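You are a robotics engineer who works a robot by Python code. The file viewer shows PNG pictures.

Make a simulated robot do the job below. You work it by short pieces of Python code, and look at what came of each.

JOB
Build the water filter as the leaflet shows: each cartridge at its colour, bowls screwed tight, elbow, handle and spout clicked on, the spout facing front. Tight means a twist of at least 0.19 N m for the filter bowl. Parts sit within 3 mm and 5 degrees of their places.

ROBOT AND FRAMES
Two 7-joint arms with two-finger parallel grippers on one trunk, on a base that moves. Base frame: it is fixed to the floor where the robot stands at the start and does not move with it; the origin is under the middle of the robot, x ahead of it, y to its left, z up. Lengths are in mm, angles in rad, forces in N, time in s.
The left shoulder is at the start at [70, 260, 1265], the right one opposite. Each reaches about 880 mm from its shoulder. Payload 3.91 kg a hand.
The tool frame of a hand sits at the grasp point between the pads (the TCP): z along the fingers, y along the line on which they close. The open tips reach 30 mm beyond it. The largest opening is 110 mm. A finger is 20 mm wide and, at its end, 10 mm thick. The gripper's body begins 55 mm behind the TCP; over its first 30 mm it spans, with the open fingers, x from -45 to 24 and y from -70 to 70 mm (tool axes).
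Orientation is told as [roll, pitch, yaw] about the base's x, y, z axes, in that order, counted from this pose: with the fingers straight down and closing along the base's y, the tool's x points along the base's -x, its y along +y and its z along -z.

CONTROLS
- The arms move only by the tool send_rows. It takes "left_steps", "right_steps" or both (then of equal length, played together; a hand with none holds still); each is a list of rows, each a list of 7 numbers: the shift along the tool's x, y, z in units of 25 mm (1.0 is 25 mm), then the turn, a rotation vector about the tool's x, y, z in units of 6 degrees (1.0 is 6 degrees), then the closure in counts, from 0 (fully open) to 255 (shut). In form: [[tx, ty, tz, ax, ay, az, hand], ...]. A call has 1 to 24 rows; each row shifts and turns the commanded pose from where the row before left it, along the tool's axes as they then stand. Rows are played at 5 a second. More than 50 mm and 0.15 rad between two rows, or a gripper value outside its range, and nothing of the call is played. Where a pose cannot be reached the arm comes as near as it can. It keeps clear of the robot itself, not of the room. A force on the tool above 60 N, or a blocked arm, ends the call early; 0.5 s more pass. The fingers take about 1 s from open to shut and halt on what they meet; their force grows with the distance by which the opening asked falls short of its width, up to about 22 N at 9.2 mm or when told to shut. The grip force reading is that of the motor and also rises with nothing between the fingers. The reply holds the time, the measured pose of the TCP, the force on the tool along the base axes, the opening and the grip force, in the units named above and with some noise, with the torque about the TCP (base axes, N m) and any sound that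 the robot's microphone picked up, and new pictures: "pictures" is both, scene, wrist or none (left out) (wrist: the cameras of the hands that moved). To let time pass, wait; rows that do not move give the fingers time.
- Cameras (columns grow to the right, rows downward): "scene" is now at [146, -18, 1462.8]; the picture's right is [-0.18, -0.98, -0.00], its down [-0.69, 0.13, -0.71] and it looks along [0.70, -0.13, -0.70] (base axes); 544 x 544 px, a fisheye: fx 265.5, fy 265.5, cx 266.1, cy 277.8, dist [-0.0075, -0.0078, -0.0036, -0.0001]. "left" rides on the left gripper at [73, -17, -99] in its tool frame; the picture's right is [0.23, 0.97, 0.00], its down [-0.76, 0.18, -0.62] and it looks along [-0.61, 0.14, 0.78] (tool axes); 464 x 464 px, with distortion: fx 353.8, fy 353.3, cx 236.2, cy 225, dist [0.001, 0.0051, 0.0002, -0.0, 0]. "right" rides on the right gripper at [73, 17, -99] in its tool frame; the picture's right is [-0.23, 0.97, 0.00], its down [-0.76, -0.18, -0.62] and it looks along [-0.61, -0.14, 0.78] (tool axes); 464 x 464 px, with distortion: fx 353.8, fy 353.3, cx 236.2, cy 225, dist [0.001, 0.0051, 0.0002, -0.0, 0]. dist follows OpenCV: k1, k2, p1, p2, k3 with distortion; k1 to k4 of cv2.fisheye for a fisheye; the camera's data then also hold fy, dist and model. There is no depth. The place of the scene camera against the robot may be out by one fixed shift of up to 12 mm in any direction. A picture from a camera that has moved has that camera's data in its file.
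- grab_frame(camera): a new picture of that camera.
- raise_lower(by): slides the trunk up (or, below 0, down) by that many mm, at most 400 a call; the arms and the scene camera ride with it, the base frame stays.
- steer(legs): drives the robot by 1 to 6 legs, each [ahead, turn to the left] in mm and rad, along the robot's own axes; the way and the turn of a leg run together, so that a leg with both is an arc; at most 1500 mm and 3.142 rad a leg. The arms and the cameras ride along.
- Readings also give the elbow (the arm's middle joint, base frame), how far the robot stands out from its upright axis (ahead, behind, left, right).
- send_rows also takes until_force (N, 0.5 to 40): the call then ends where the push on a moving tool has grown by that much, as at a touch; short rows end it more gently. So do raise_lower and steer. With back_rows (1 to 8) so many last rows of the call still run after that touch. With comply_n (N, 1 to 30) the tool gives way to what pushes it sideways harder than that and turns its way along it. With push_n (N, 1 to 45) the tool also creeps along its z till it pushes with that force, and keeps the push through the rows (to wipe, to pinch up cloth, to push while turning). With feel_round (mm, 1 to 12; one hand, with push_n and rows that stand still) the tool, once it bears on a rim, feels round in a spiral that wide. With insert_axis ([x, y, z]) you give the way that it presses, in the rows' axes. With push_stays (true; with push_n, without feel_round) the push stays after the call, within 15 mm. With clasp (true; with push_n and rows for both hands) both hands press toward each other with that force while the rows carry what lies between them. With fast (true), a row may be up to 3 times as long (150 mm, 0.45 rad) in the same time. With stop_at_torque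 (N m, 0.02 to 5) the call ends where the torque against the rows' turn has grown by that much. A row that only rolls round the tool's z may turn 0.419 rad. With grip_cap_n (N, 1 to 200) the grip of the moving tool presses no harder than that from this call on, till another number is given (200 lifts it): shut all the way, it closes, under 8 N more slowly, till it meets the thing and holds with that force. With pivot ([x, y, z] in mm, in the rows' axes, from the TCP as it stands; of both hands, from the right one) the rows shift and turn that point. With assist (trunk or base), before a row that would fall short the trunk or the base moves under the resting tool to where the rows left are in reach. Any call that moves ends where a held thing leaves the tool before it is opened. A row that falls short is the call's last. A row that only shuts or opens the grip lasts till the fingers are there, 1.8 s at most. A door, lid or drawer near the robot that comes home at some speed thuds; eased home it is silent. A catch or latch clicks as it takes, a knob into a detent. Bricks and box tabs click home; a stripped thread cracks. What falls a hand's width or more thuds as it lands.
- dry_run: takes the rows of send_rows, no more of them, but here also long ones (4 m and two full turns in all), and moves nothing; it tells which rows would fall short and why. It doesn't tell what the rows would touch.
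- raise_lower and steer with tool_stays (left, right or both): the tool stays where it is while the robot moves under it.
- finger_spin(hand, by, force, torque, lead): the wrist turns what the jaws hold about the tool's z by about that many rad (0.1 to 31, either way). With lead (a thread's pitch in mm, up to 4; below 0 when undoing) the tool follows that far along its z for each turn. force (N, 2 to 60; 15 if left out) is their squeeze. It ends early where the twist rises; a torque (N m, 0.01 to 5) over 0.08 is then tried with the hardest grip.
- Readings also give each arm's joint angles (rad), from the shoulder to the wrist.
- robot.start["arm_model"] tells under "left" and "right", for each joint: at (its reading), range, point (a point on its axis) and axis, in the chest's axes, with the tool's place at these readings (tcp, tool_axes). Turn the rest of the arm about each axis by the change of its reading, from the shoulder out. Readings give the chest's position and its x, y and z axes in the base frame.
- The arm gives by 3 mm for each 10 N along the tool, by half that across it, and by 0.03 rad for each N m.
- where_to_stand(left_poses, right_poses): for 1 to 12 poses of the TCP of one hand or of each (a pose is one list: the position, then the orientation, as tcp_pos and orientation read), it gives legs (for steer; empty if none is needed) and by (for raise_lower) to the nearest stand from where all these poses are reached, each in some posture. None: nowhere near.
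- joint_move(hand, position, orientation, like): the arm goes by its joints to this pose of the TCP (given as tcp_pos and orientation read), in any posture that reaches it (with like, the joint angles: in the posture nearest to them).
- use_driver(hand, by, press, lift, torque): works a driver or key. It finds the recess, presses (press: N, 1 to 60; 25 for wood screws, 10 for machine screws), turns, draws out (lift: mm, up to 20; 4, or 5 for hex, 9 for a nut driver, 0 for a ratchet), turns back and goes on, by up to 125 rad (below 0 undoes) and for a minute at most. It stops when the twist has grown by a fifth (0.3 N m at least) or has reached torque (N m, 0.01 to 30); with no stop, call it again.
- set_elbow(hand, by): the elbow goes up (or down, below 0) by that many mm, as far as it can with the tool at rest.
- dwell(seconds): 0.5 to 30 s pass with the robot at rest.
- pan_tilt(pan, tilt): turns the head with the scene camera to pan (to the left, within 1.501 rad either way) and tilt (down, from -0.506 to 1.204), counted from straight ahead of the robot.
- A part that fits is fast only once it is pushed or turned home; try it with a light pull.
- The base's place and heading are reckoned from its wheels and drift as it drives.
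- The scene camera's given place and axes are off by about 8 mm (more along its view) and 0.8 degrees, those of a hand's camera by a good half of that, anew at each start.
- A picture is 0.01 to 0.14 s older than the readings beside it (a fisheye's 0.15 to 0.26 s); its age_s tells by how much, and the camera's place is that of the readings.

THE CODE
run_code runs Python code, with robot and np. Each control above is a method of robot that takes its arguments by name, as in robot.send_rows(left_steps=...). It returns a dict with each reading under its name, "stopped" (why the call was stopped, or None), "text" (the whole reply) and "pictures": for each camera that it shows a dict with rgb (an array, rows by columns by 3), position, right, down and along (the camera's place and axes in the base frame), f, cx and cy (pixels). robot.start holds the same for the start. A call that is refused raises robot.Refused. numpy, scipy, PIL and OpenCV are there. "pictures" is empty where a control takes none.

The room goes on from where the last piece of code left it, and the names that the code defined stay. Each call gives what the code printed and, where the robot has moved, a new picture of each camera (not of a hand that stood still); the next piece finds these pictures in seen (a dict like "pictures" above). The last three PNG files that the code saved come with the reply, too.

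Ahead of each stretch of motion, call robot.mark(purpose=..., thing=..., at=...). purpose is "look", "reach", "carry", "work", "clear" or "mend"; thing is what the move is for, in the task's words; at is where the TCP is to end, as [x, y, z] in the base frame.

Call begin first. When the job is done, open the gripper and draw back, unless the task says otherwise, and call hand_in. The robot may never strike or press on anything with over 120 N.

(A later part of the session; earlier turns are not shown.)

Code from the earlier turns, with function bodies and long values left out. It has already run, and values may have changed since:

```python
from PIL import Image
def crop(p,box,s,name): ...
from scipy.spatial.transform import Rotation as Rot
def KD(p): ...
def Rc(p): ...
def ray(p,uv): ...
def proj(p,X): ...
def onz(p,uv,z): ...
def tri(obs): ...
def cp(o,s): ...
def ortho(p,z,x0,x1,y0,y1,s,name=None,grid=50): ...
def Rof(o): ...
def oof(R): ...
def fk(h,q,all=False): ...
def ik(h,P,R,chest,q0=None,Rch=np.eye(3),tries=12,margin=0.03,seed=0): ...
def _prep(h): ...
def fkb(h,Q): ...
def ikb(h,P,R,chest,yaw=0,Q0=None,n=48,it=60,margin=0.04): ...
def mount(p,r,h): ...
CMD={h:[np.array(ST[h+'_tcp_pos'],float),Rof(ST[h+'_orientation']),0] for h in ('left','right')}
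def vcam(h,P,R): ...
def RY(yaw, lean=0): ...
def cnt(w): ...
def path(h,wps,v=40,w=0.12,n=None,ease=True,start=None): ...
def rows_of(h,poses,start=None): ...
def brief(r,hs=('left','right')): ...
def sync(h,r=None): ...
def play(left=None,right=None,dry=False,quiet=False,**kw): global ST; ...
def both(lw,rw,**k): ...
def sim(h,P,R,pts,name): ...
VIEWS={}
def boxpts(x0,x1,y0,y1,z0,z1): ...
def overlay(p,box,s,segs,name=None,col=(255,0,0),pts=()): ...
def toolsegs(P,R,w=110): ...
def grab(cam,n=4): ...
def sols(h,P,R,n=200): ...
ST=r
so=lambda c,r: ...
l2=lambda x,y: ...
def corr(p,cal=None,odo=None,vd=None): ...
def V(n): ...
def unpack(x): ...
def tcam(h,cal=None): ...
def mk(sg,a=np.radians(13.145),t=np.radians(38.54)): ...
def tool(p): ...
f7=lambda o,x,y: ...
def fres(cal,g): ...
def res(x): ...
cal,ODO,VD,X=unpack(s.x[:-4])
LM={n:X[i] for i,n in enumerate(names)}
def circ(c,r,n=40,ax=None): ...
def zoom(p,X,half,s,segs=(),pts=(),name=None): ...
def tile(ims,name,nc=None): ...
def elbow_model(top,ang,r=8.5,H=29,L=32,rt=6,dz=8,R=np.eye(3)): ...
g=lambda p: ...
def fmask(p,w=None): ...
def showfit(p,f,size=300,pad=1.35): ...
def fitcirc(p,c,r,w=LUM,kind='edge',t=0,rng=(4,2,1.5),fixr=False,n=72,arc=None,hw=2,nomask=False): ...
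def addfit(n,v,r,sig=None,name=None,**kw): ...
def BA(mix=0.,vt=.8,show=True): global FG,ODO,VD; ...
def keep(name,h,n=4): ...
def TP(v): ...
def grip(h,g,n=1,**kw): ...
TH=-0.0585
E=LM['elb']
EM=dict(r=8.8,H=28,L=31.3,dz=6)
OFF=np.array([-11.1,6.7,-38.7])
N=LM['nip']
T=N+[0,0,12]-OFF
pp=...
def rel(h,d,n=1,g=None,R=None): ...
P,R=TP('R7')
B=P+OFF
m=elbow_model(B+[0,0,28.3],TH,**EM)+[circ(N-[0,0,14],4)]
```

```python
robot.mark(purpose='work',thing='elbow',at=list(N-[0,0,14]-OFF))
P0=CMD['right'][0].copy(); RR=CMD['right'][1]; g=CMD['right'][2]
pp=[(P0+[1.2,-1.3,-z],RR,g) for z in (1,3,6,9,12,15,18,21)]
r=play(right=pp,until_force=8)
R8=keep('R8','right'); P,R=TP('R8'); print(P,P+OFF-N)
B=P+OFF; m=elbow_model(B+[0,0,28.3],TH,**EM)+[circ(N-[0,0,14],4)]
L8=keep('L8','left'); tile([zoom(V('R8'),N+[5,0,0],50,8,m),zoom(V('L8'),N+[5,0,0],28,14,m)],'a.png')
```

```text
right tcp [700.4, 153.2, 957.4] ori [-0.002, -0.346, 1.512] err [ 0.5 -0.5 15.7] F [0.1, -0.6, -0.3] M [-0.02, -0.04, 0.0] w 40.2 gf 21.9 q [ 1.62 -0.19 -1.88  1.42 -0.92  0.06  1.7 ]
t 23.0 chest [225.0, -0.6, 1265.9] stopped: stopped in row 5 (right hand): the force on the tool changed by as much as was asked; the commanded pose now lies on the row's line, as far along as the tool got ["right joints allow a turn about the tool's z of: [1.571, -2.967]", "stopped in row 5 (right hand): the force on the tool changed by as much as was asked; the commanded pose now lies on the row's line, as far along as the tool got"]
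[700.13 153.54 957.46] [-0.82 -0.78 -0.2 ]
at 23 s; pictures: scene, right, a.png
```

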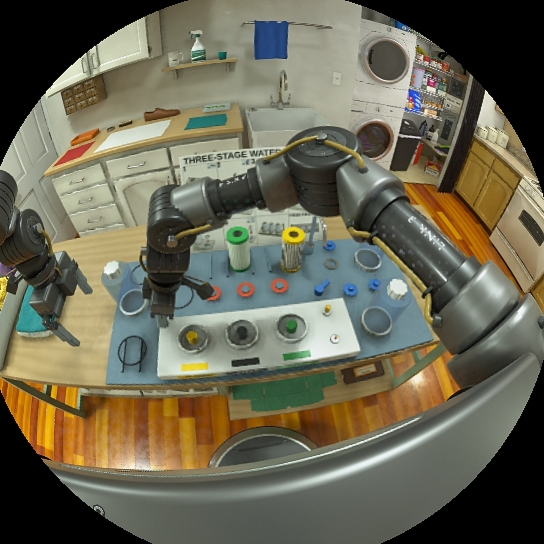

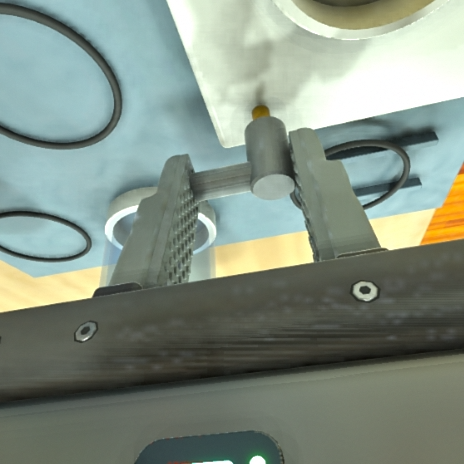

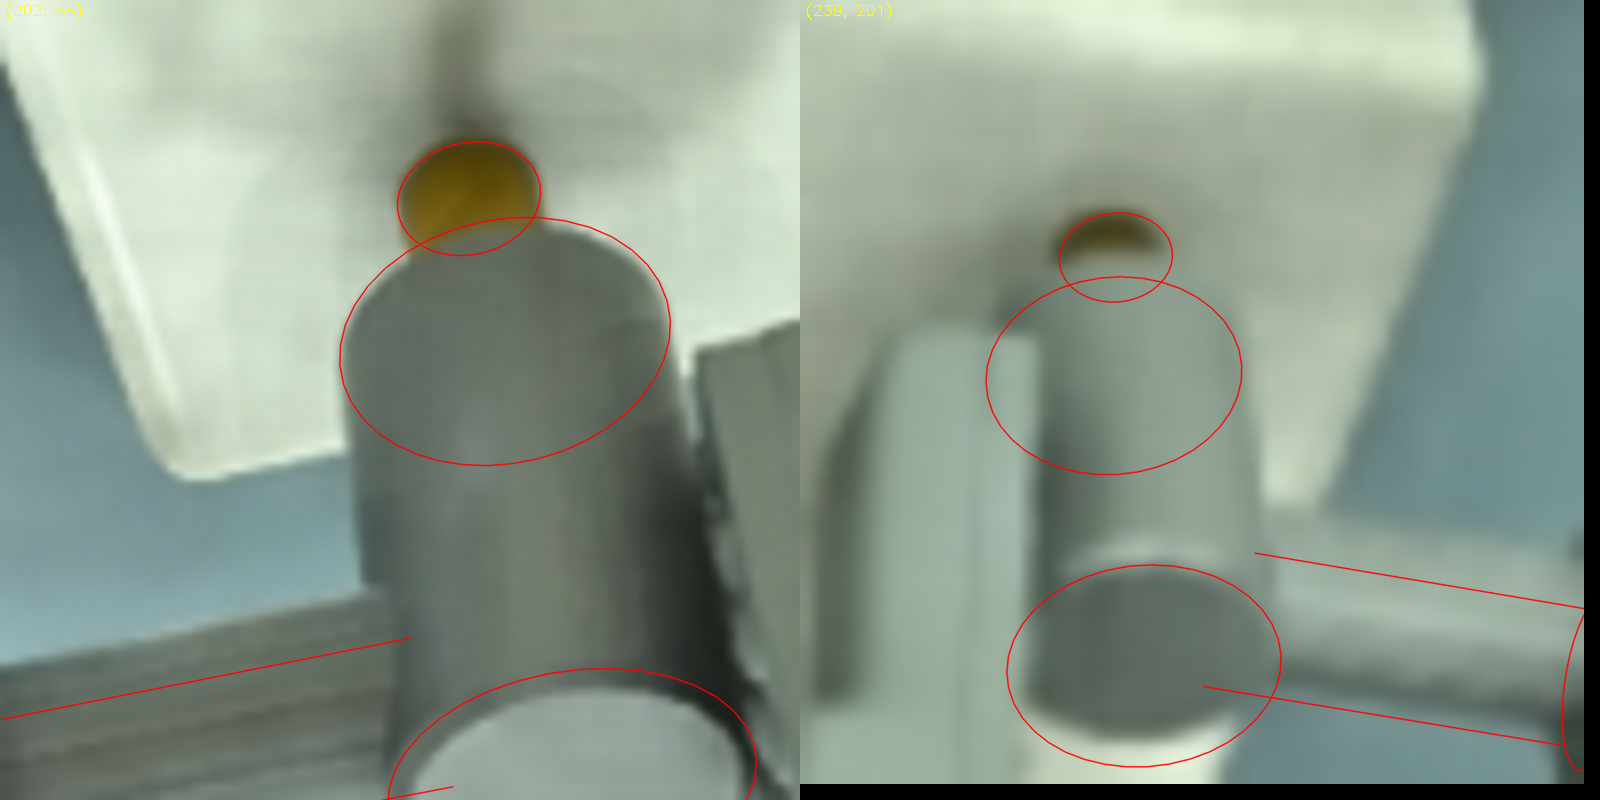

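```python
def feel(h,rad=3,push=16,n=3,**kw):
    global ST
    ax=CMD[h][1].T@np.array([0,0,-1.])
    r=robot.send_rows(**{h+'_steps':[[0,0,0,0,0,0,CMD[h][2]]]*n},push_n=push,feel_round=rad,insert_axis=[float(a) for a in ax],**kw); ST=r
    brief(r,[h]); sync(h,r); return r
r=feel('right',3,16)
R9=keep('R9','right'); P,R=TP('R9'); print(P,P+OFF-N)
B=P+OFF; m=elbow_model(B+[0,0,28.3],TH,**EM)+[circ(N-[0,0,14],4)]
L9=keep('L9','left'); tile([zoom(V('R9'),N+[5,0,0],50,8,m),zoom(V('L9'),N+[5,0,0],28,14,m)],'a.png')
```

```text
right tcp [700.6, 152.8, 944.3] ori [0.005, -0.35, 1.51] err [  0.2  -0.4 -13.1] F [-2.9, -1.3, 0.8] M [-0.05, 0.04, 0.01] w 40.2 gf 21.9 q [ 1.6  -0.19 -1.89  1.4  -0.9   0.05  1.68]
t 25.4 chest [225.3, -0.9, 1265.7] stopped: stopped in row 3 (right hand): it sank and bears again, or is held from two sides; the commanded pose is now the measured one ["right joints allow a turn about the tool's z of: [1.571, -5.061]", 'the right tool went since the first touch: [0.2, -0.5, -0.8]', 'heard: snap', 'stopped in row 3 (right hand): it sank and bears again, or is held from two sides; the commanded pose is now the measured one']
[700.08 152.93 945.15] [ -0.87  -1.4  -12.52]
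at 25 s; pictures: scene, right, a.png
```

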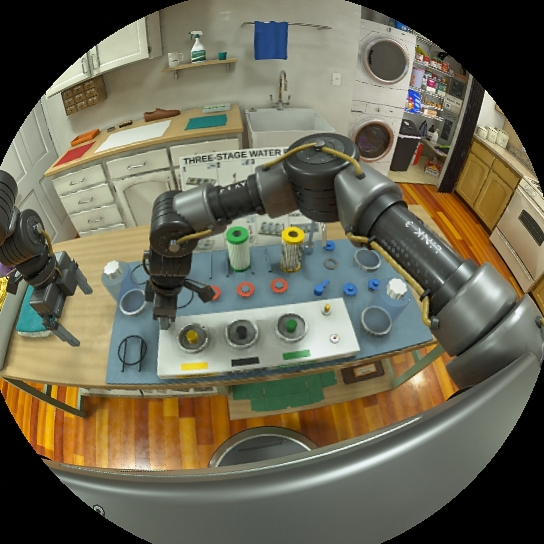

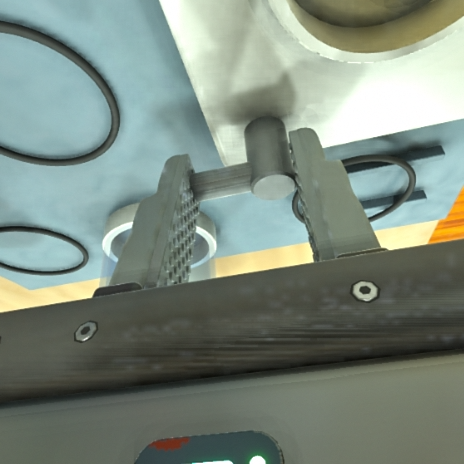

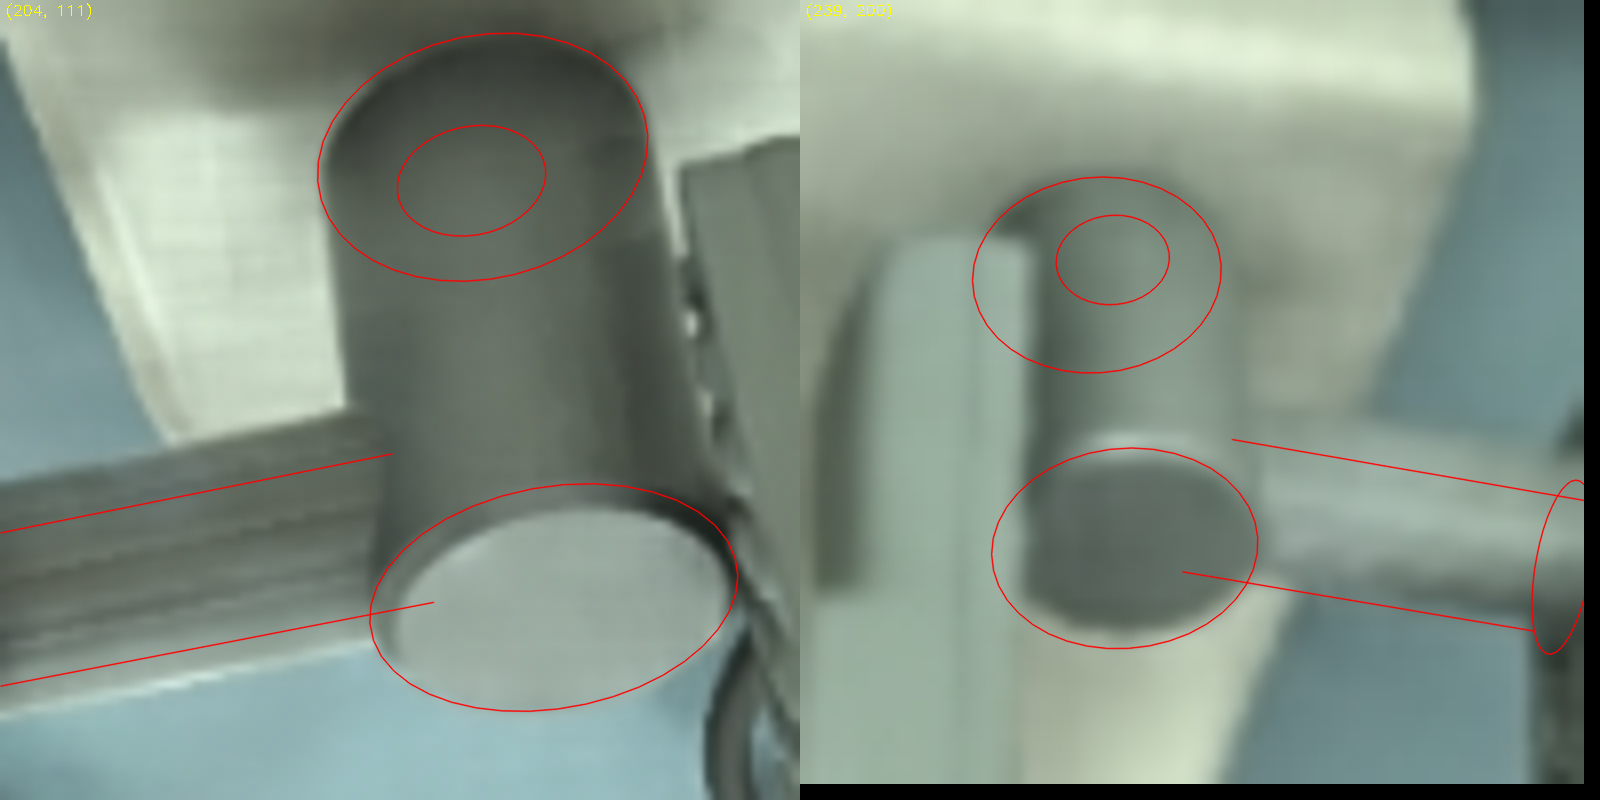

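```python
RV=RY(-np.pi/2+TH)
print(robot.dry_run(left_steps=rows_of('left',[(np.array(p,float),RV,0) for p in ([647,266,906],[647,266,990],[640,100,990],[628,-128,990],[628,-128,936])]))['text'])
robot.mark(purpose='clear',thing='elbow',at=[700,-300,1110])
r=grip('right',cnt(54),quiet=True)
P0=CMD['right'][0]; O=LM['or1']; G=O+[0,0,26]
pr=path('right',[(P0+[0,-8,40],),([700,40,1060],),([690,-300,1110],RY(np.pi/2+TH,.2),cnt(62))],v=44)
pl=[tuple(CMD['left'])]*3+path('left',[(G+[0,3,80],RV,cnt(100)),(G,RV,cnt(95))],v=30)
robot.mark(purpose='reach',thing='O-ring',at=list(G))
r=play(left=pl,right=pr)
L10=keep('L10','left'); R10=keep('R10','right'); P,R=TP('L10'); print(P-G)
f=fitcirc(V('L10'),O,39.25,kind='ridge',rng=(6,3,2)); print(f['c'],f['r'],f['n'],f['c']-P)
Image.fromarray(showfit(V('L10'),f,900)).save('a.png')
crop(R8,(250,0,464,90),6,'b.png'); crop(R10,(0,0,464,320),3,'c.png')
```

```text
left hand would fall short: row 3, 4, 5 (row 3: the arm would meet the other arm; short by 69.0 mm and 0.0 rad; no clear posture reaches the last pose from here; with assist the robot looks for a place from which the rows are in reach)
left tcp [647.5, 264.9, 903.5] ori [0.002, 0.002, -1.634] err [ 0.  -1.2 -2.2] F [0.5, 0.0, 0.1] M [0.02, 0.01, 0.01] w 94.9 gf 0.1 q [ 1.71  0.62 -2.2   2.11 -1.04 -0.18  1.34]
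right tcp [692.4, -299.8, 1108.8] ori [-0.001, -0.204, 1.514] err [ 2.4  0.2 -1.2] F [1.1, -0.1, -0.6] M [0.02, -0.01, -0.02] w 61.1 gf 0.0 q [ 2.1   0.88 -1.97  2.05 -1.23  0.37  1.25]
t 29.7 chest [226.9, -0.6, 1267.7] stopped: None ["left joints allow a turn about the tool's z of: [4.363, -1.571]", "right joints allow a turn about the tool's z of: [1.745, -4.189]"]
[ 0.26 -1.03 -2.27]
[648.02 267.07 879.72] 39.134903863318854 68 [  0.31   1.97 -23.73]
at 30 s; pictures: scene, right, left, a.png, b.png, c.png
```

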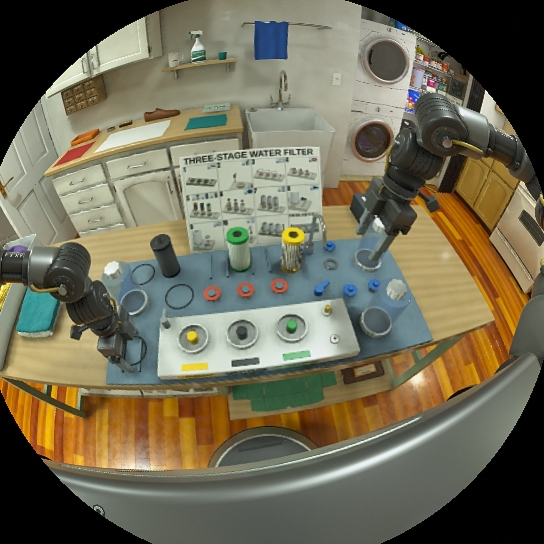

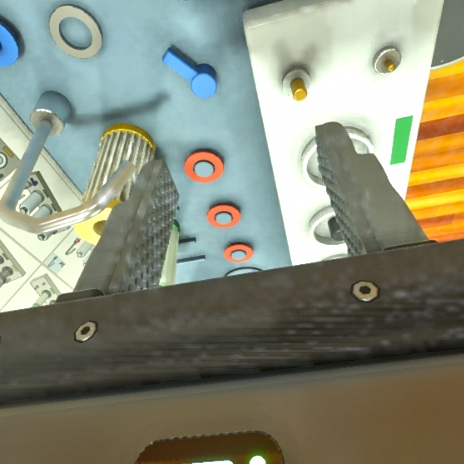

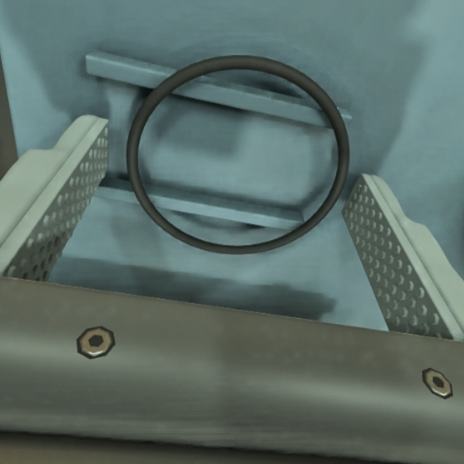

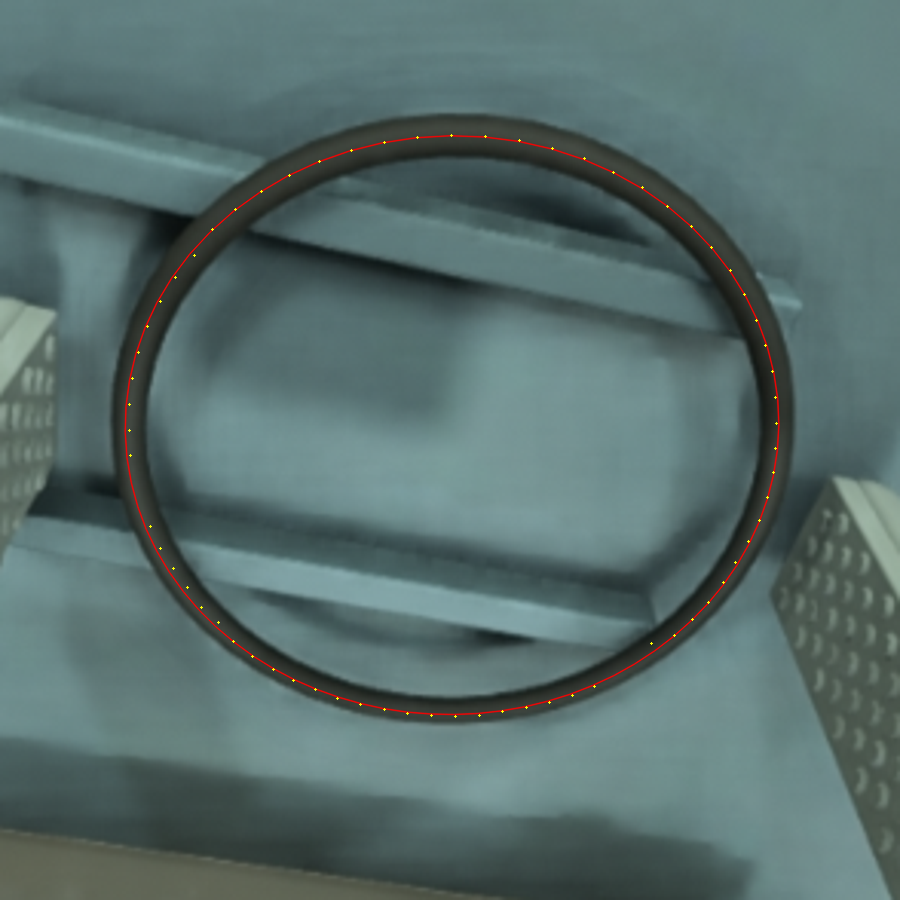

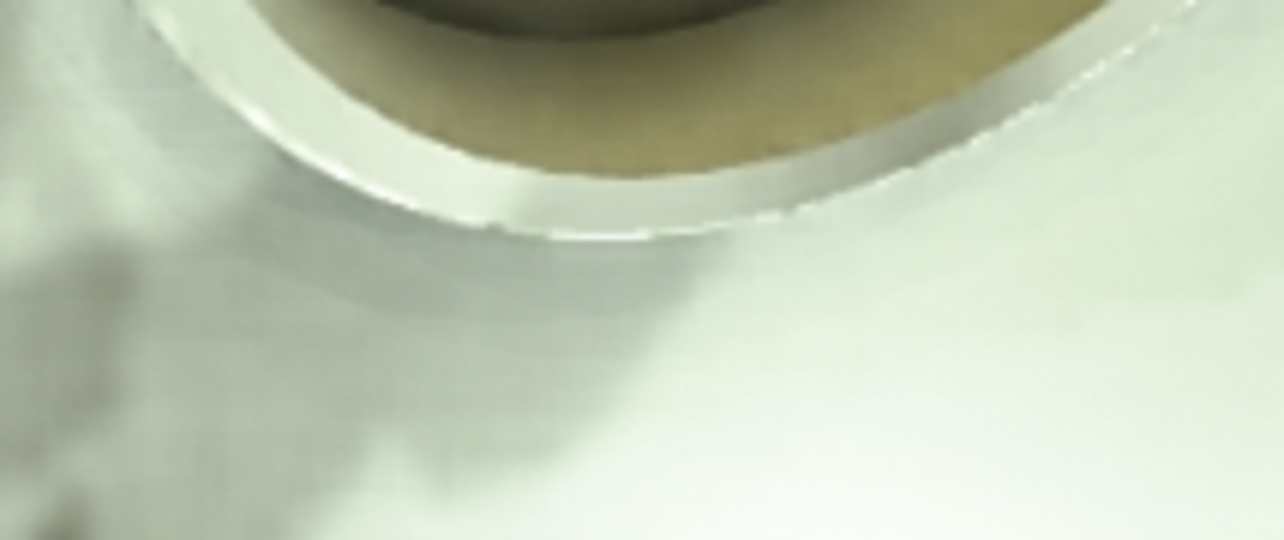

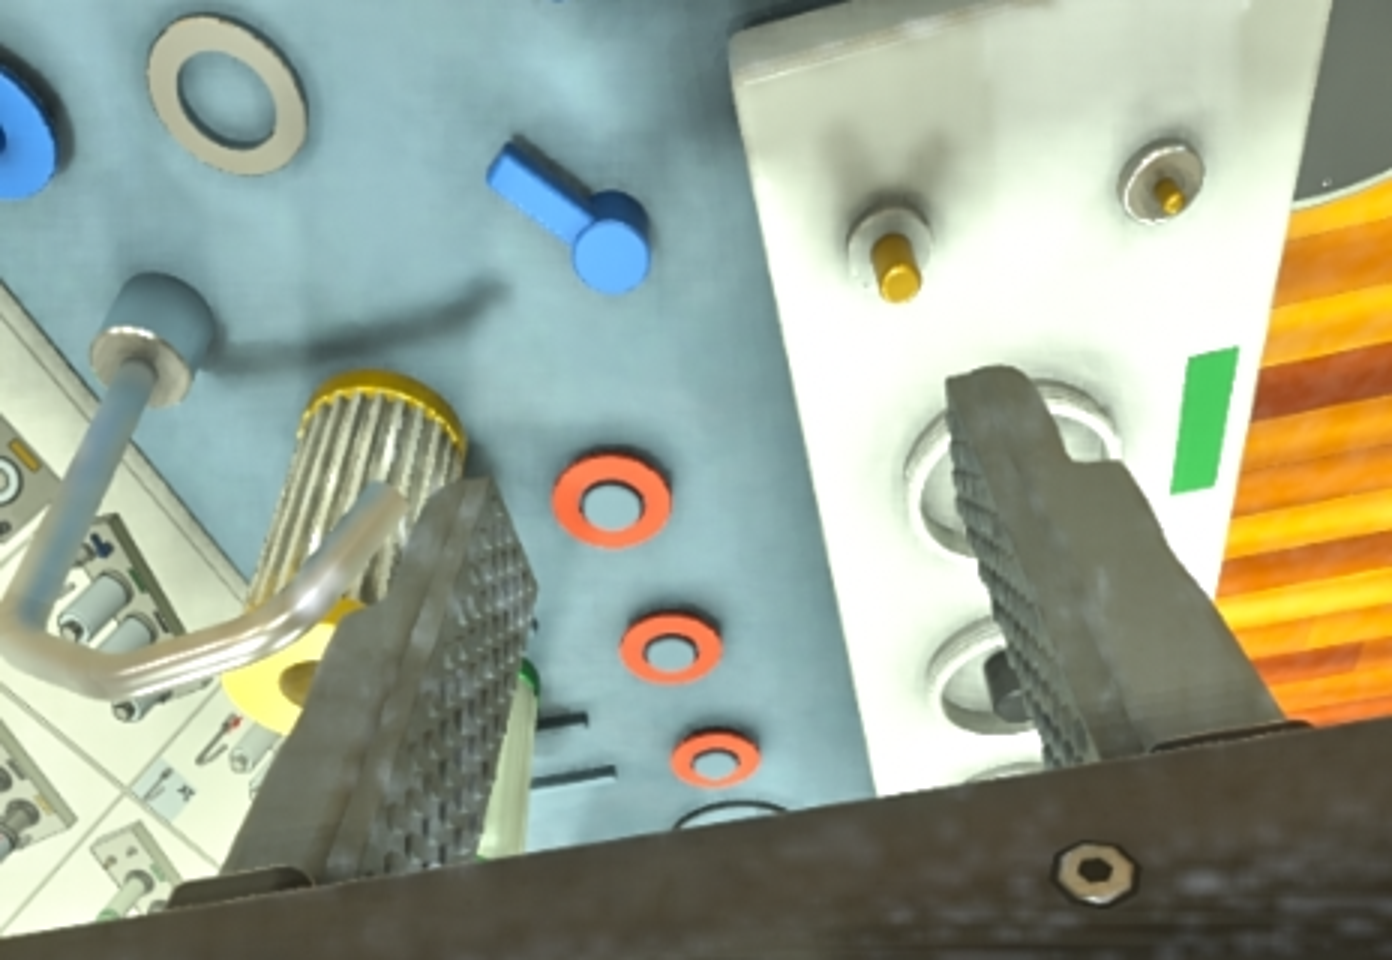

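```python
r=play(left=rel('left',[0.3,1.8,1.5],1,g=cnt(88))+rel('left',[0.3,1.8,1.5],1,g=cnt(76))*3)
L11=keep('L11','left'); P,R=TP('L11')
f=fitcirc(V('L11'),O,39.25,kind='ridge',rng=(6,3,2)); print(f['c'],f['r'],f['n'],f['c']-P)
print(robot.dry_run(left_steps=rows_of('left',[(np.array(p,float),RV,0) for p in ([647,266,990],[640,100,990],[628,-128,990],[628,-128,936])]))['text'])
Y=LM['ysock']; m=[circ(Y,32,80),circ(Y,36,80),circ(Y-[0,0,15],37,80)]
tile([zoom(V('L0'),Y,55,7,m),zoom(V('L3'),Y,45,8.5,m),overlay(V('R8'),(264,0,464,100),3.8,m),zoom(V('R10'),LM['gsock'],48,8,[c-Y+LM['gsock'] for c in m])],'a.png',2)
```

```text
left tcp [647.8, 266.7, 906.2] ori [0.002, 0.002, -1.634] err [ 0.  -1.2 -1. ] F [0.3, 0.2, -0.5] M [0.0, 0.0, -0.01] w 82.3 gf 14.1 q [ 1.71  0.63 -2.2   2.11 -1.04 -0.17  1.33]
t 31.1 chest [227.1, -0.5, 1267.7] stopped: None ["left joints allow a turn about the tool's z of: [4.363, -1.571]"]
[648.14 266.2  879.72] 39.361927695971374 58 [ -0.08  -0.59 -27.03]
every row is in reach
at 31 s; pictures: scene, left, a.png
```

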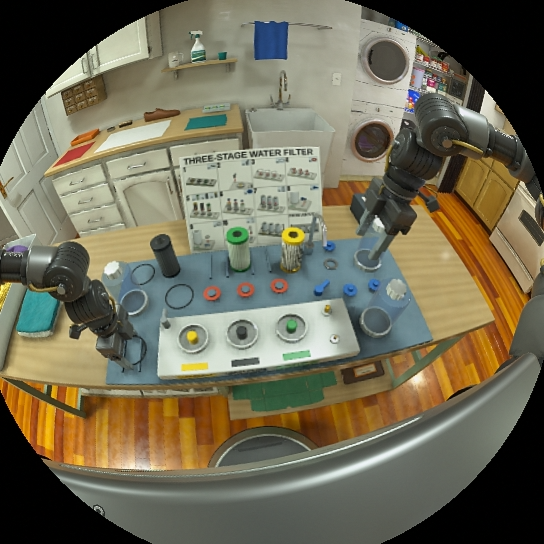

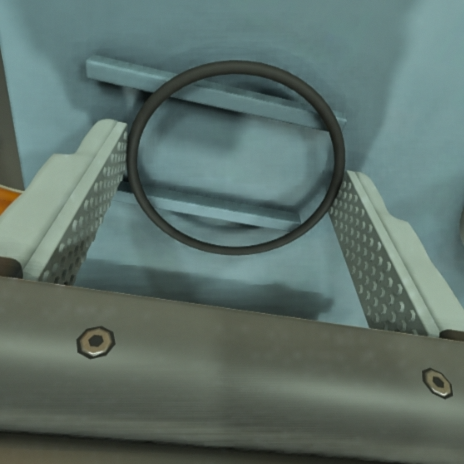

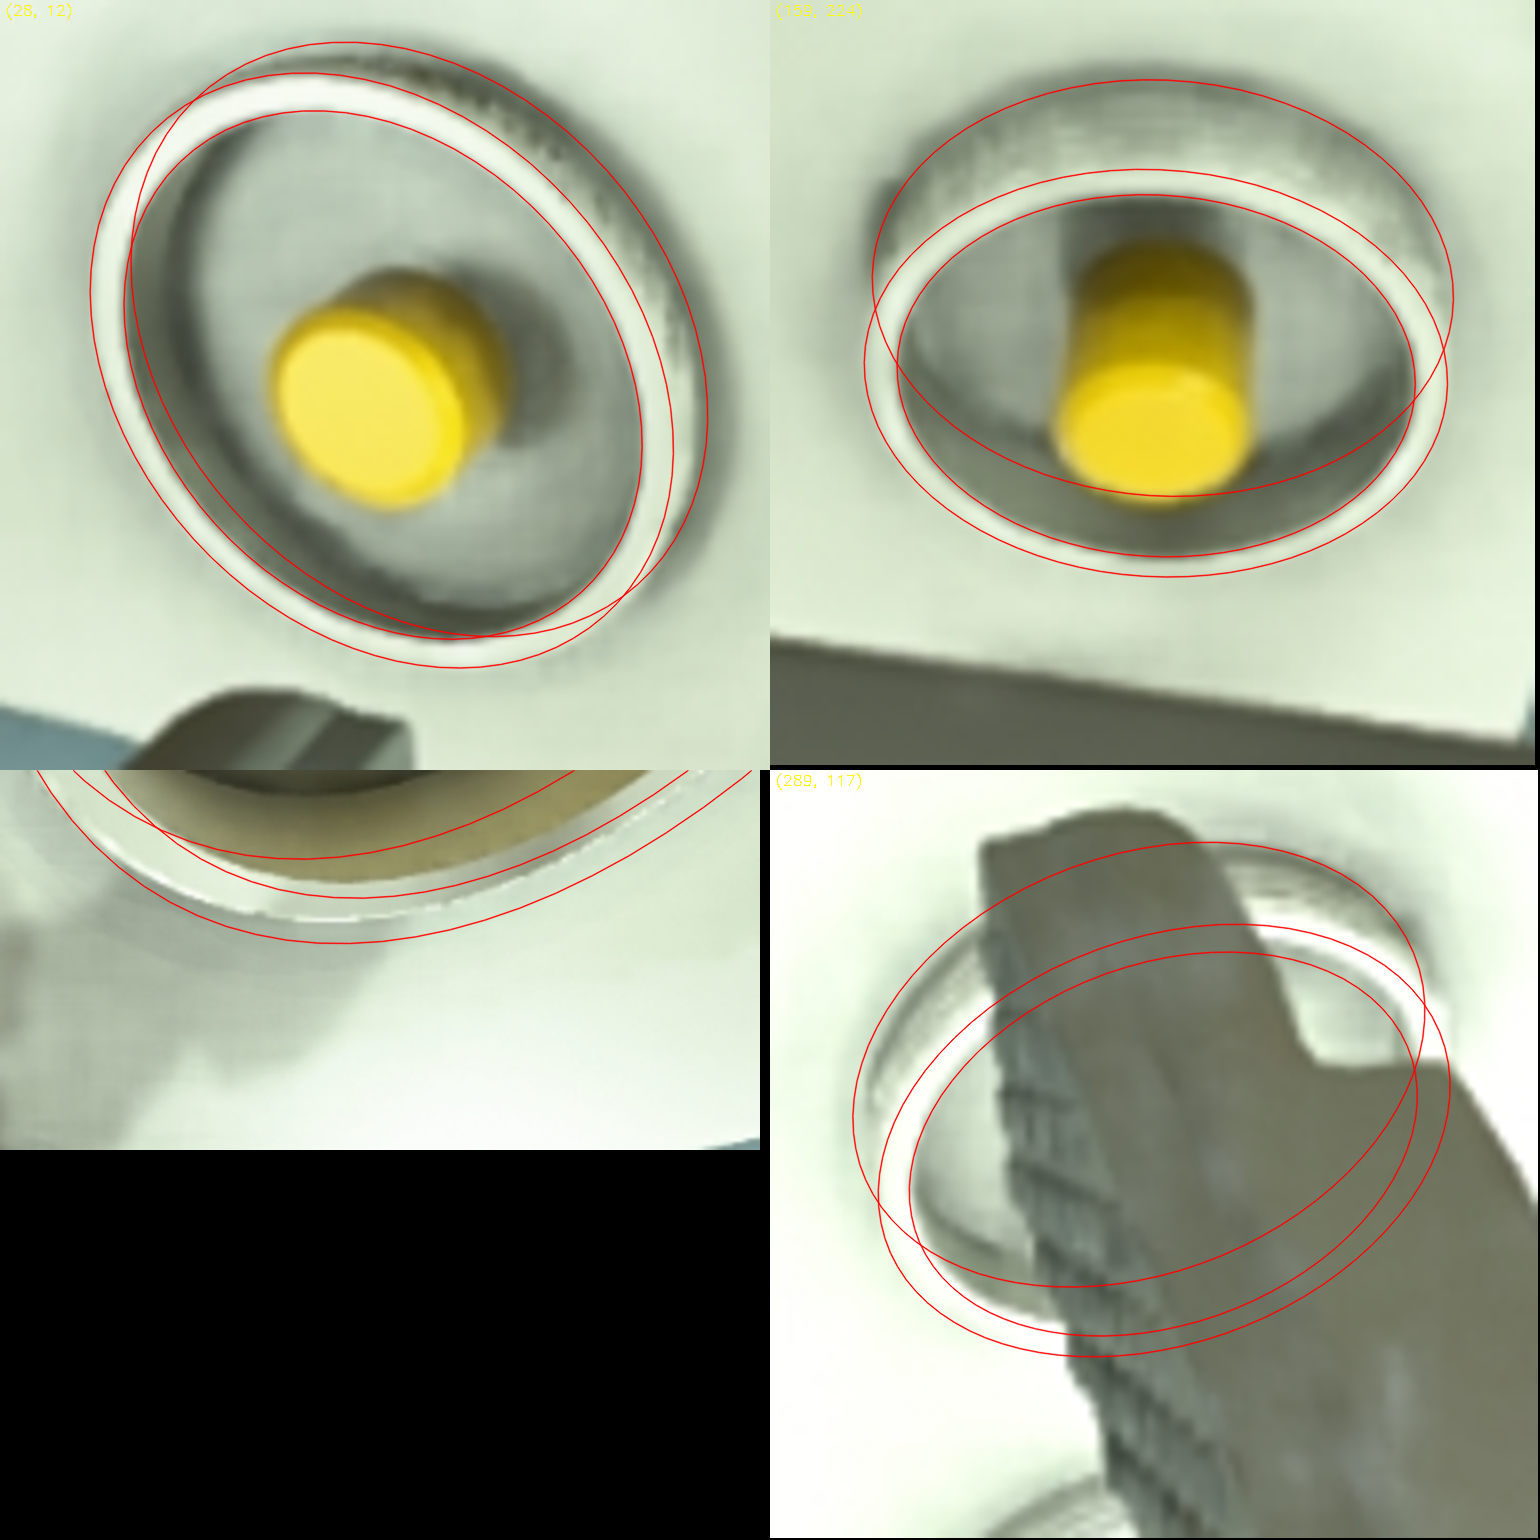

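```python
OFF=np.array([-.1,-.6,-27.]); Sg=LM['gsock']; T=Sg+[0,0,11]-OFF
robot.mark(purpose='carry',thing='O-ring',at=list(Sg-[0,0,12]-OFF))
r=play(left=path('left',[([647,262,960],),([642,190,1000],),([631,-80,995],),(T+[0,2,14],),(T,)],v=42))
def ringfit(v,c0,R=39.25):
    "held O-ring: find height from its known radius"
    p=V(v); f=fitcirc(p,c0,R,kind='ridge',rng=(7,3,2)); c=p['position']+(f['c']-p['position'])*R/f['r']; return c,f
def ringcheck(v,sock,off):
    P,R=TP(v); p=V(v); f=fitcirc(p,P+off,39.3,kind='ridge',rng=(7,3,2)); s=fitcirc(p,LM[sock],32.2,rng=(7,3,2),arc=lambda D,f_:f_<.55)
    print('TCP',P,'ring',f['c'],round(f['r'],2),f['n'],round(f['rms'],2),'in hand',f['c']-P,'| socket',s['c'],round(s['r'],2),s['n'],round(s['rms'],2),'model',LM[sock]); print('ring - socket',f['c']-s['c'])
    tile([showfit(p,f,700,1.2),showfit(p,s,700,1.4)],'a.png'); return f,s
L12=keep('L12','left'); f,s=ringcheck('L12','gsock',OFF)
```

```text
left tcp [627.8, -125.9, 959.4] ori [0.0, 0.001, -1.634] err [-0.8  0.9  1.2] F [0.6, -0.1, 0.2] M [-0.03, 0.03, 0.0] w 82.3 gf 13.6 q [ 1.75 -0.38 -1.96  1.5  -1.13  0.2   1.83]
t 34.2 chest [225.5, 0.8, 1267.3] stopped: None ["left joints allow a turn about the tool's z of: [4.887, -1.222]"]
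TCP [ 627.66 -126.2   960.  ] ring [ 627.63 -126.71  933.  ] 39.25 58 0.26 in hand [ -0.02  -0.5  -27.  ] | socket [ 629.13 -127.38  920.2 ] 32.08 42 0.09 model [ 628.48 -127.44  920.2 ]
ring - socket [-1.5   0.68 12.8 ]
at 34 s; pictures: scene, left, a.png
```

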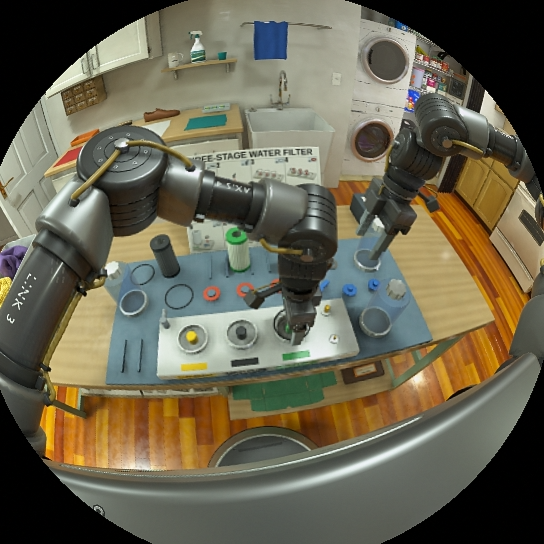

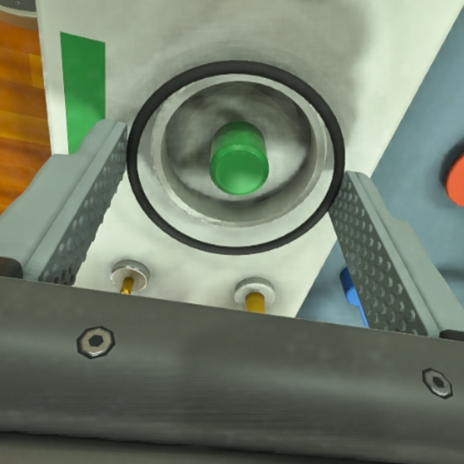

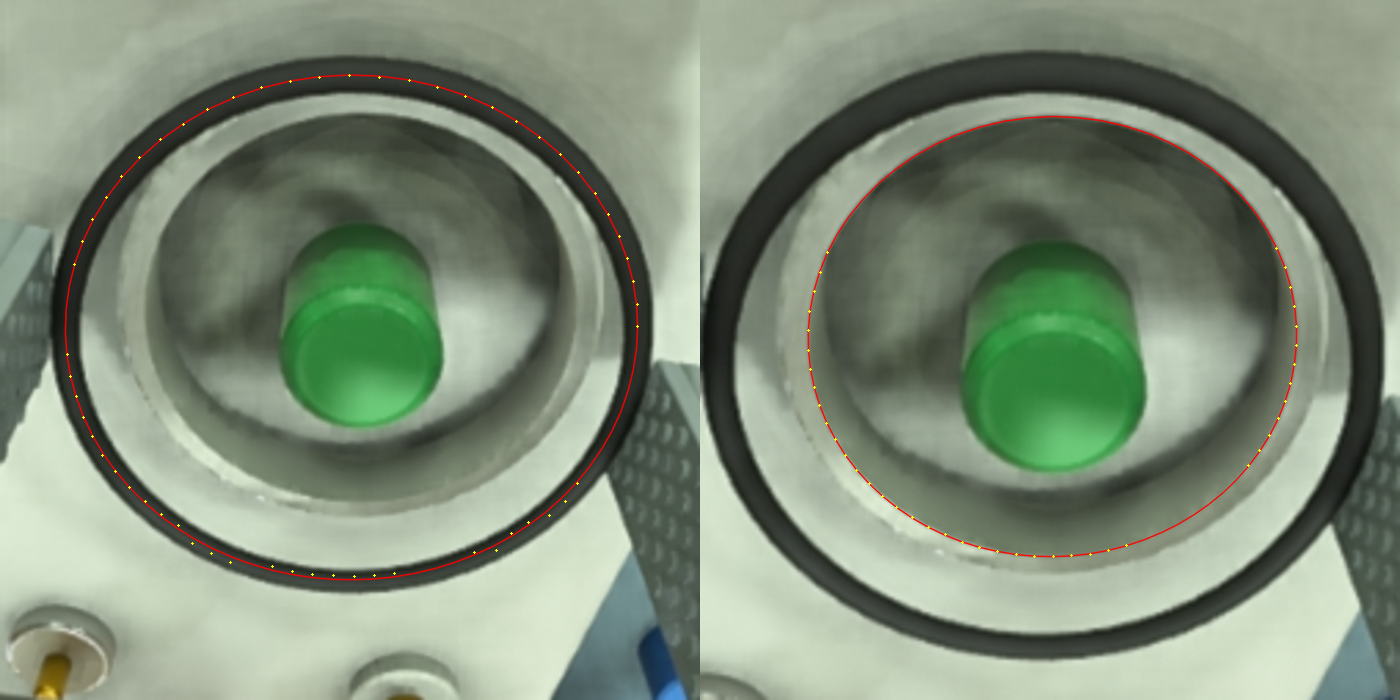

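```python
def down(h,dxy,dz,step=4,first=2,**kw):
    P0,RR,g=CMD[h]; zs=np.linspace(first,dz,int(np.ceil((dz-first)/step))+1)
    return play(**{h:[(P0+[dxy[0],dxy[1],-z],RR,g) for z in zs]},**kw)
r=down('left',[1.2,-.6],23.5,until_force=3)
L13=keep('L13','left'); f,s=ringcheck('L13','gsock',OFF)
```

```text
left tcp [627.6, -128.3, 936.2] ori [0.002, 0.002, -1.632] err [-2.2 -0.9  1.5] F [-0.7, 1.0, 0.0] M [0.04, 0.02, 0.06] w 82.3 gf 13.1 q [ 1.73 -0.4  -2.01  1.48 -1.09  0.19  1.83]
t 36.1 chest [226.1, -0.3, 1263.7] stopped: None ["left joints allow a turn about the tool's z of: [4.712, -1.222]"]
TCP [ 628.28 -127.93  935.89] ring [ 627.59 -127.63  908.89] 38.34 46 0.6 in hand [ -0.69   0.3  -27.  ] | socket [ 628.8  -126.75  920.2 ] 32.07 45 0.07 model [ 628.48 -127.44  920.2 ]
ring - socket [ -1.21  -0.88 -11.31]
at 36 s; pictures: scene, left, a.png
```

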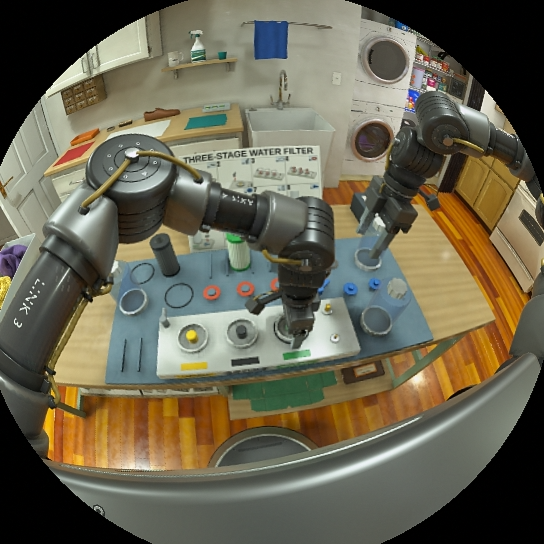

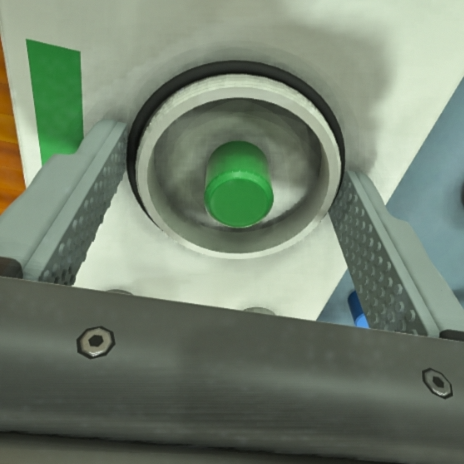

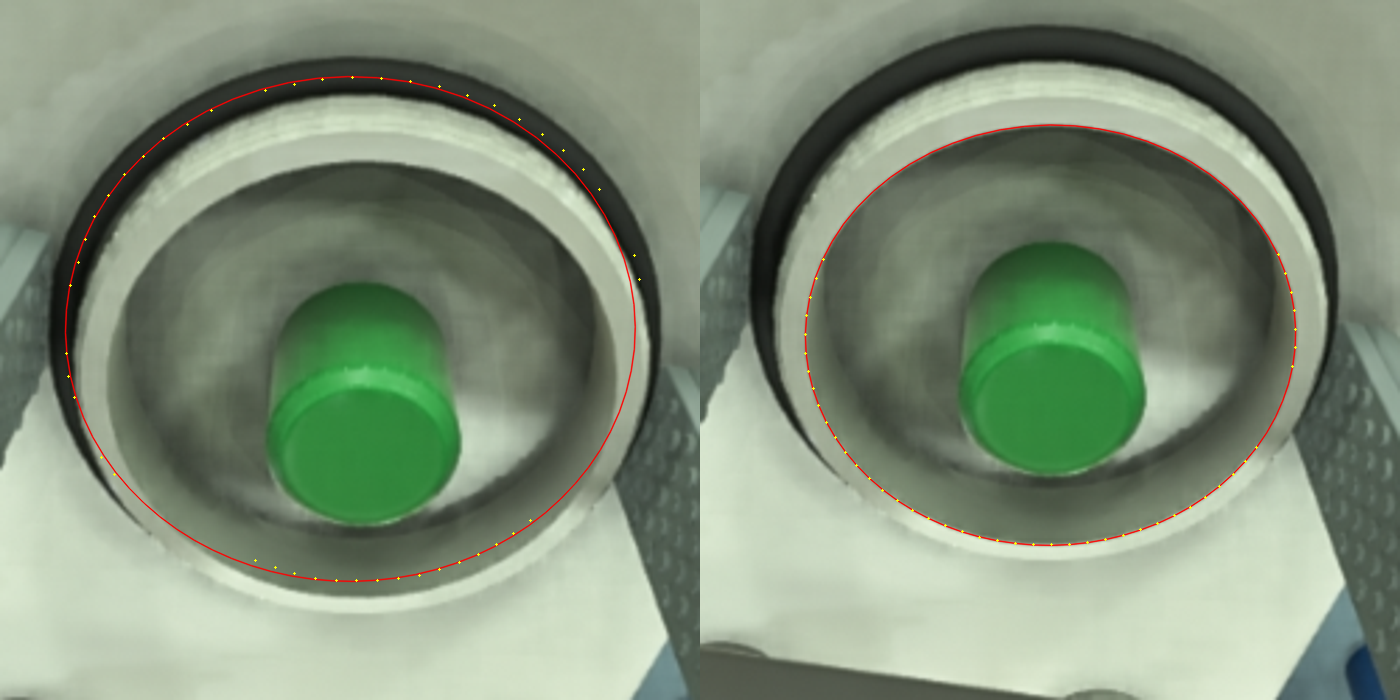

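```python
robot.mark(purpose='clear',thing='O-ring',at=[630,-120,985])
r=grip('left',cnt(94),quiet=True)
O=LM['or2']; R2_=RY(-0.45); G=np.array([O[0],O[1],900.5]); P0=CMD['left'][0]
robot.mark(purpose='reach',thing='O-ring',at=list(G))
pp=path('left',[(P0+[0,2,40],),([690,-10,1015],RY(-1.0)),(G+[-6,-6,85],R2_),(G+[0,0,12],R2_,cnt(95))],v=42)
play(left=pp,dry=True)
r=play(left=pp)
L14=keep('L14','left'); P,R=TP('L14')
f=fitcirc(V('L14'),O,39.25,kind='ridge',rng=(6,3,2)); print(P,f['c'],f['r'],f['n'],f['c']-P)
S14=keep('S14','scene'); crop(S14,(100,220,360,385),5,'a.png')
```

```text
left 14 rows; every row is in reach
left tcp [796.6, 138.2, 912.6] ori [-0.003, -0.003, -0.455] err [-0.2 -0.   0.1] F [-0.1, -0.6, 1.1] M [-0.01, -0.02, 0.0] w 94.2 gf 0.1 q [ 1.62  0.22 -2.02  1.4  -1.14  0.12  2.31]
t 40.0 chest [226.5, -1.1, 1266.4] stopped: None ["left joints allow a turn about the tool's z of: [5.585, -0.698]"]
[796.28 137.99 912.6 ] [795.86 138.26 872.06] 38.60786445382809 72 [ -0.42   0.27 -40.54]
at 40 s; pictures: scene, left, a.png
```

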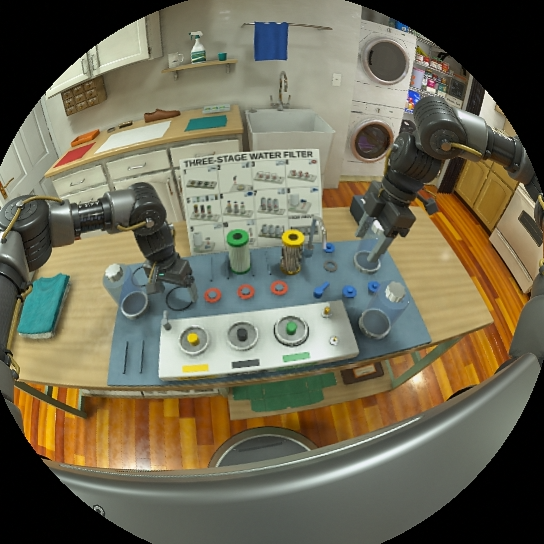

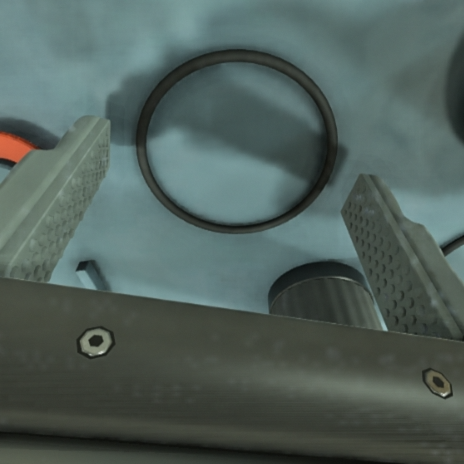

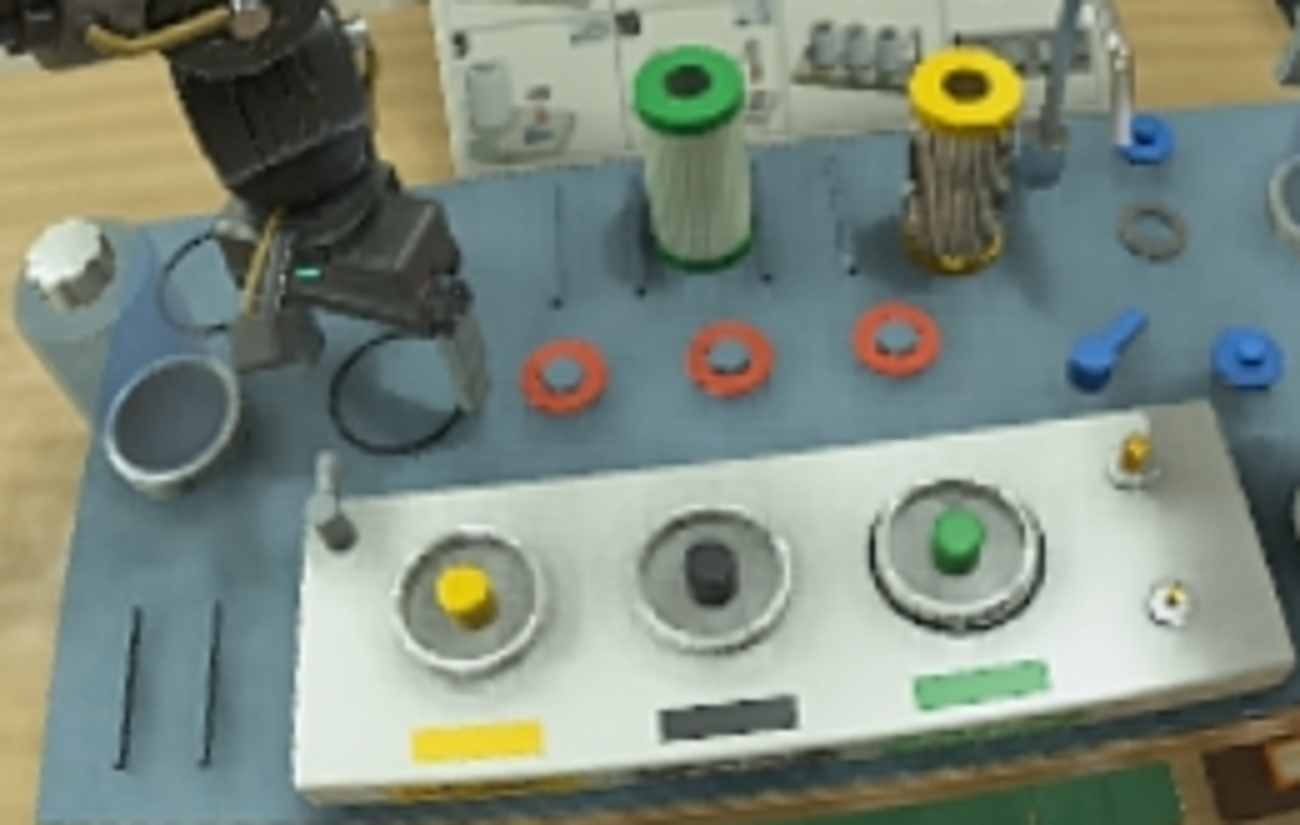

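```python
r=down('left',[0,0],17,step=2.2,first=4,until_force=2.5)
L15=keep('L15','left'); P,R=TP('L15')
f=fitcirc(V('L15'),O,39.25,kind='ridge',rng=(6,3,2)); print(P,f['c'],f['r'],f['n'],f['c']-P)
```

```text
left tcp [796.6, 137.1, 900.2] ori [-0.002, -0.003, -0.455] err [-0.2 -1.1  4.7] F [0.2, 0.0, 0.9] M [0.05, -0.01, -0.01] w 94.2 gf 0.3 q [ 1.59  0.21 -2.02  1.38 -1.13  0.1   2.3 ]
t 42.0 chest [226.5, -1.2, 1266.7] stopped: stopped in row 7 (left hand): the force on the tool changed by as much as was asked; the commanded pose now lies on the row's line, as far along as the tool got ["left joints allow a turn about the tool's z of: [5.585, -0.873]", "stopped in row 7 (left hand): the force on the tool changed by as much as was asked; the commanded pose now lies on the row's line, as far along as the tool got"]
[796.74 136.82 899.78] [796.76 138.52 872.06] 38.80212366499655 67 [  0.02   1.7  -27.72]
at 42 s; pictures: scene, left
```

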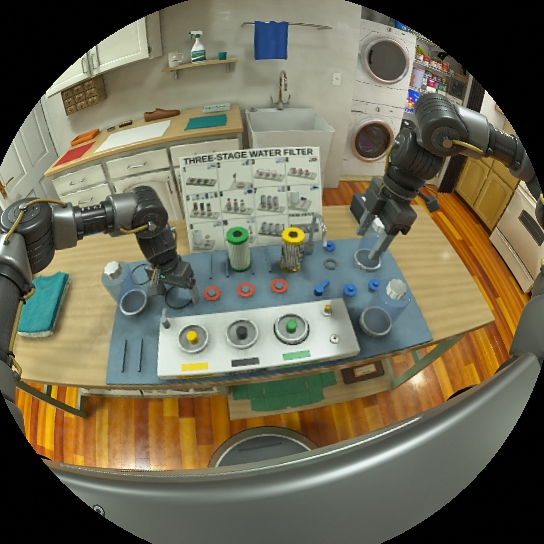

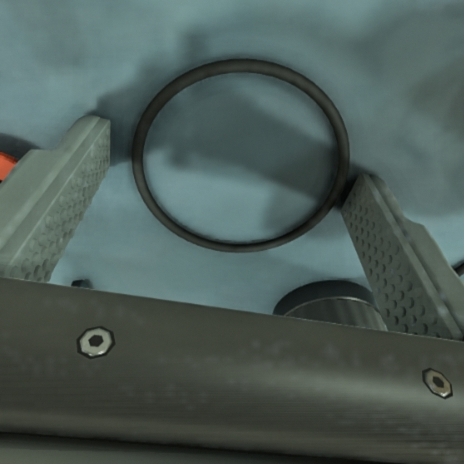

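```python
r=grip('left',cnt(76))
if 79<r['left_width']<85 and r['left_grip_force']>5:
    OFF=np.array([0,0,-28.]); Sk=LM['ksock']; T=Sk+[0,0,12]-OFF; P0=CMD['left'][0]
    robot.mark(purpose='carry',thing='O-ring',at=list(Sk-[0,0,13]-OFF))
    r=play(left=path('left',[(P0+[-2,-2,45],R2_),([740,80,995],RY(-.8)),(T+[4,4,25],RV),(T,RV)],v=42))
    L16=keep('L16','left'); f,s=ringcheck('L16','ksock',OFF)
```

```text
left tcp [796.8, 136.9, 900.2] ori [-0.002, -0.003, -0.455] err [ 0.2 -0.2  0. ] F [0.1, 0.2, 0.3] M [0.01, 0.01, -0.01] w 82.0 gf 13.0 q [ 1.59  0.21 -2.02  1.38 -1.13  0.1   2.3 ]
t 43.0 chest [226.6, -1.1, 1266.7] stopped: None ["left joints allow a turn about the tool's z of: [5.585, -0.873]"]
left tcp [635.1, -14.8, 956.1] ori [0.001, 0.003, -1.631] err [ 0.1  0.6 -4.1] F [0.2, 0.3, 0.4] M [-0.04, 0.05, 0.01] w 82.0 gf 12.8 q [ 1.73 -0.09 -1.93  1.84 -1.17  0.06  1.85]
t 46.0 chest [226.5, -0.5, 1264.0] stopped: None ["left joints allow a turn about the tool's z of: [5.061, -1.222]"]
TCP [634.9  -14.91 956.47] ring [635.01 -15.45 928.47] 39.83 60 0.19 in hand [  0.11  -0.54 -28.  ] | socket [635.21 -15.02 920.19] 31.95 44 0.1 model [635.01 -15.42 920.19]
ring - socket [-0.2  -0.43  8.28]
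at 46 s; pictures: scene, left, a.png
```

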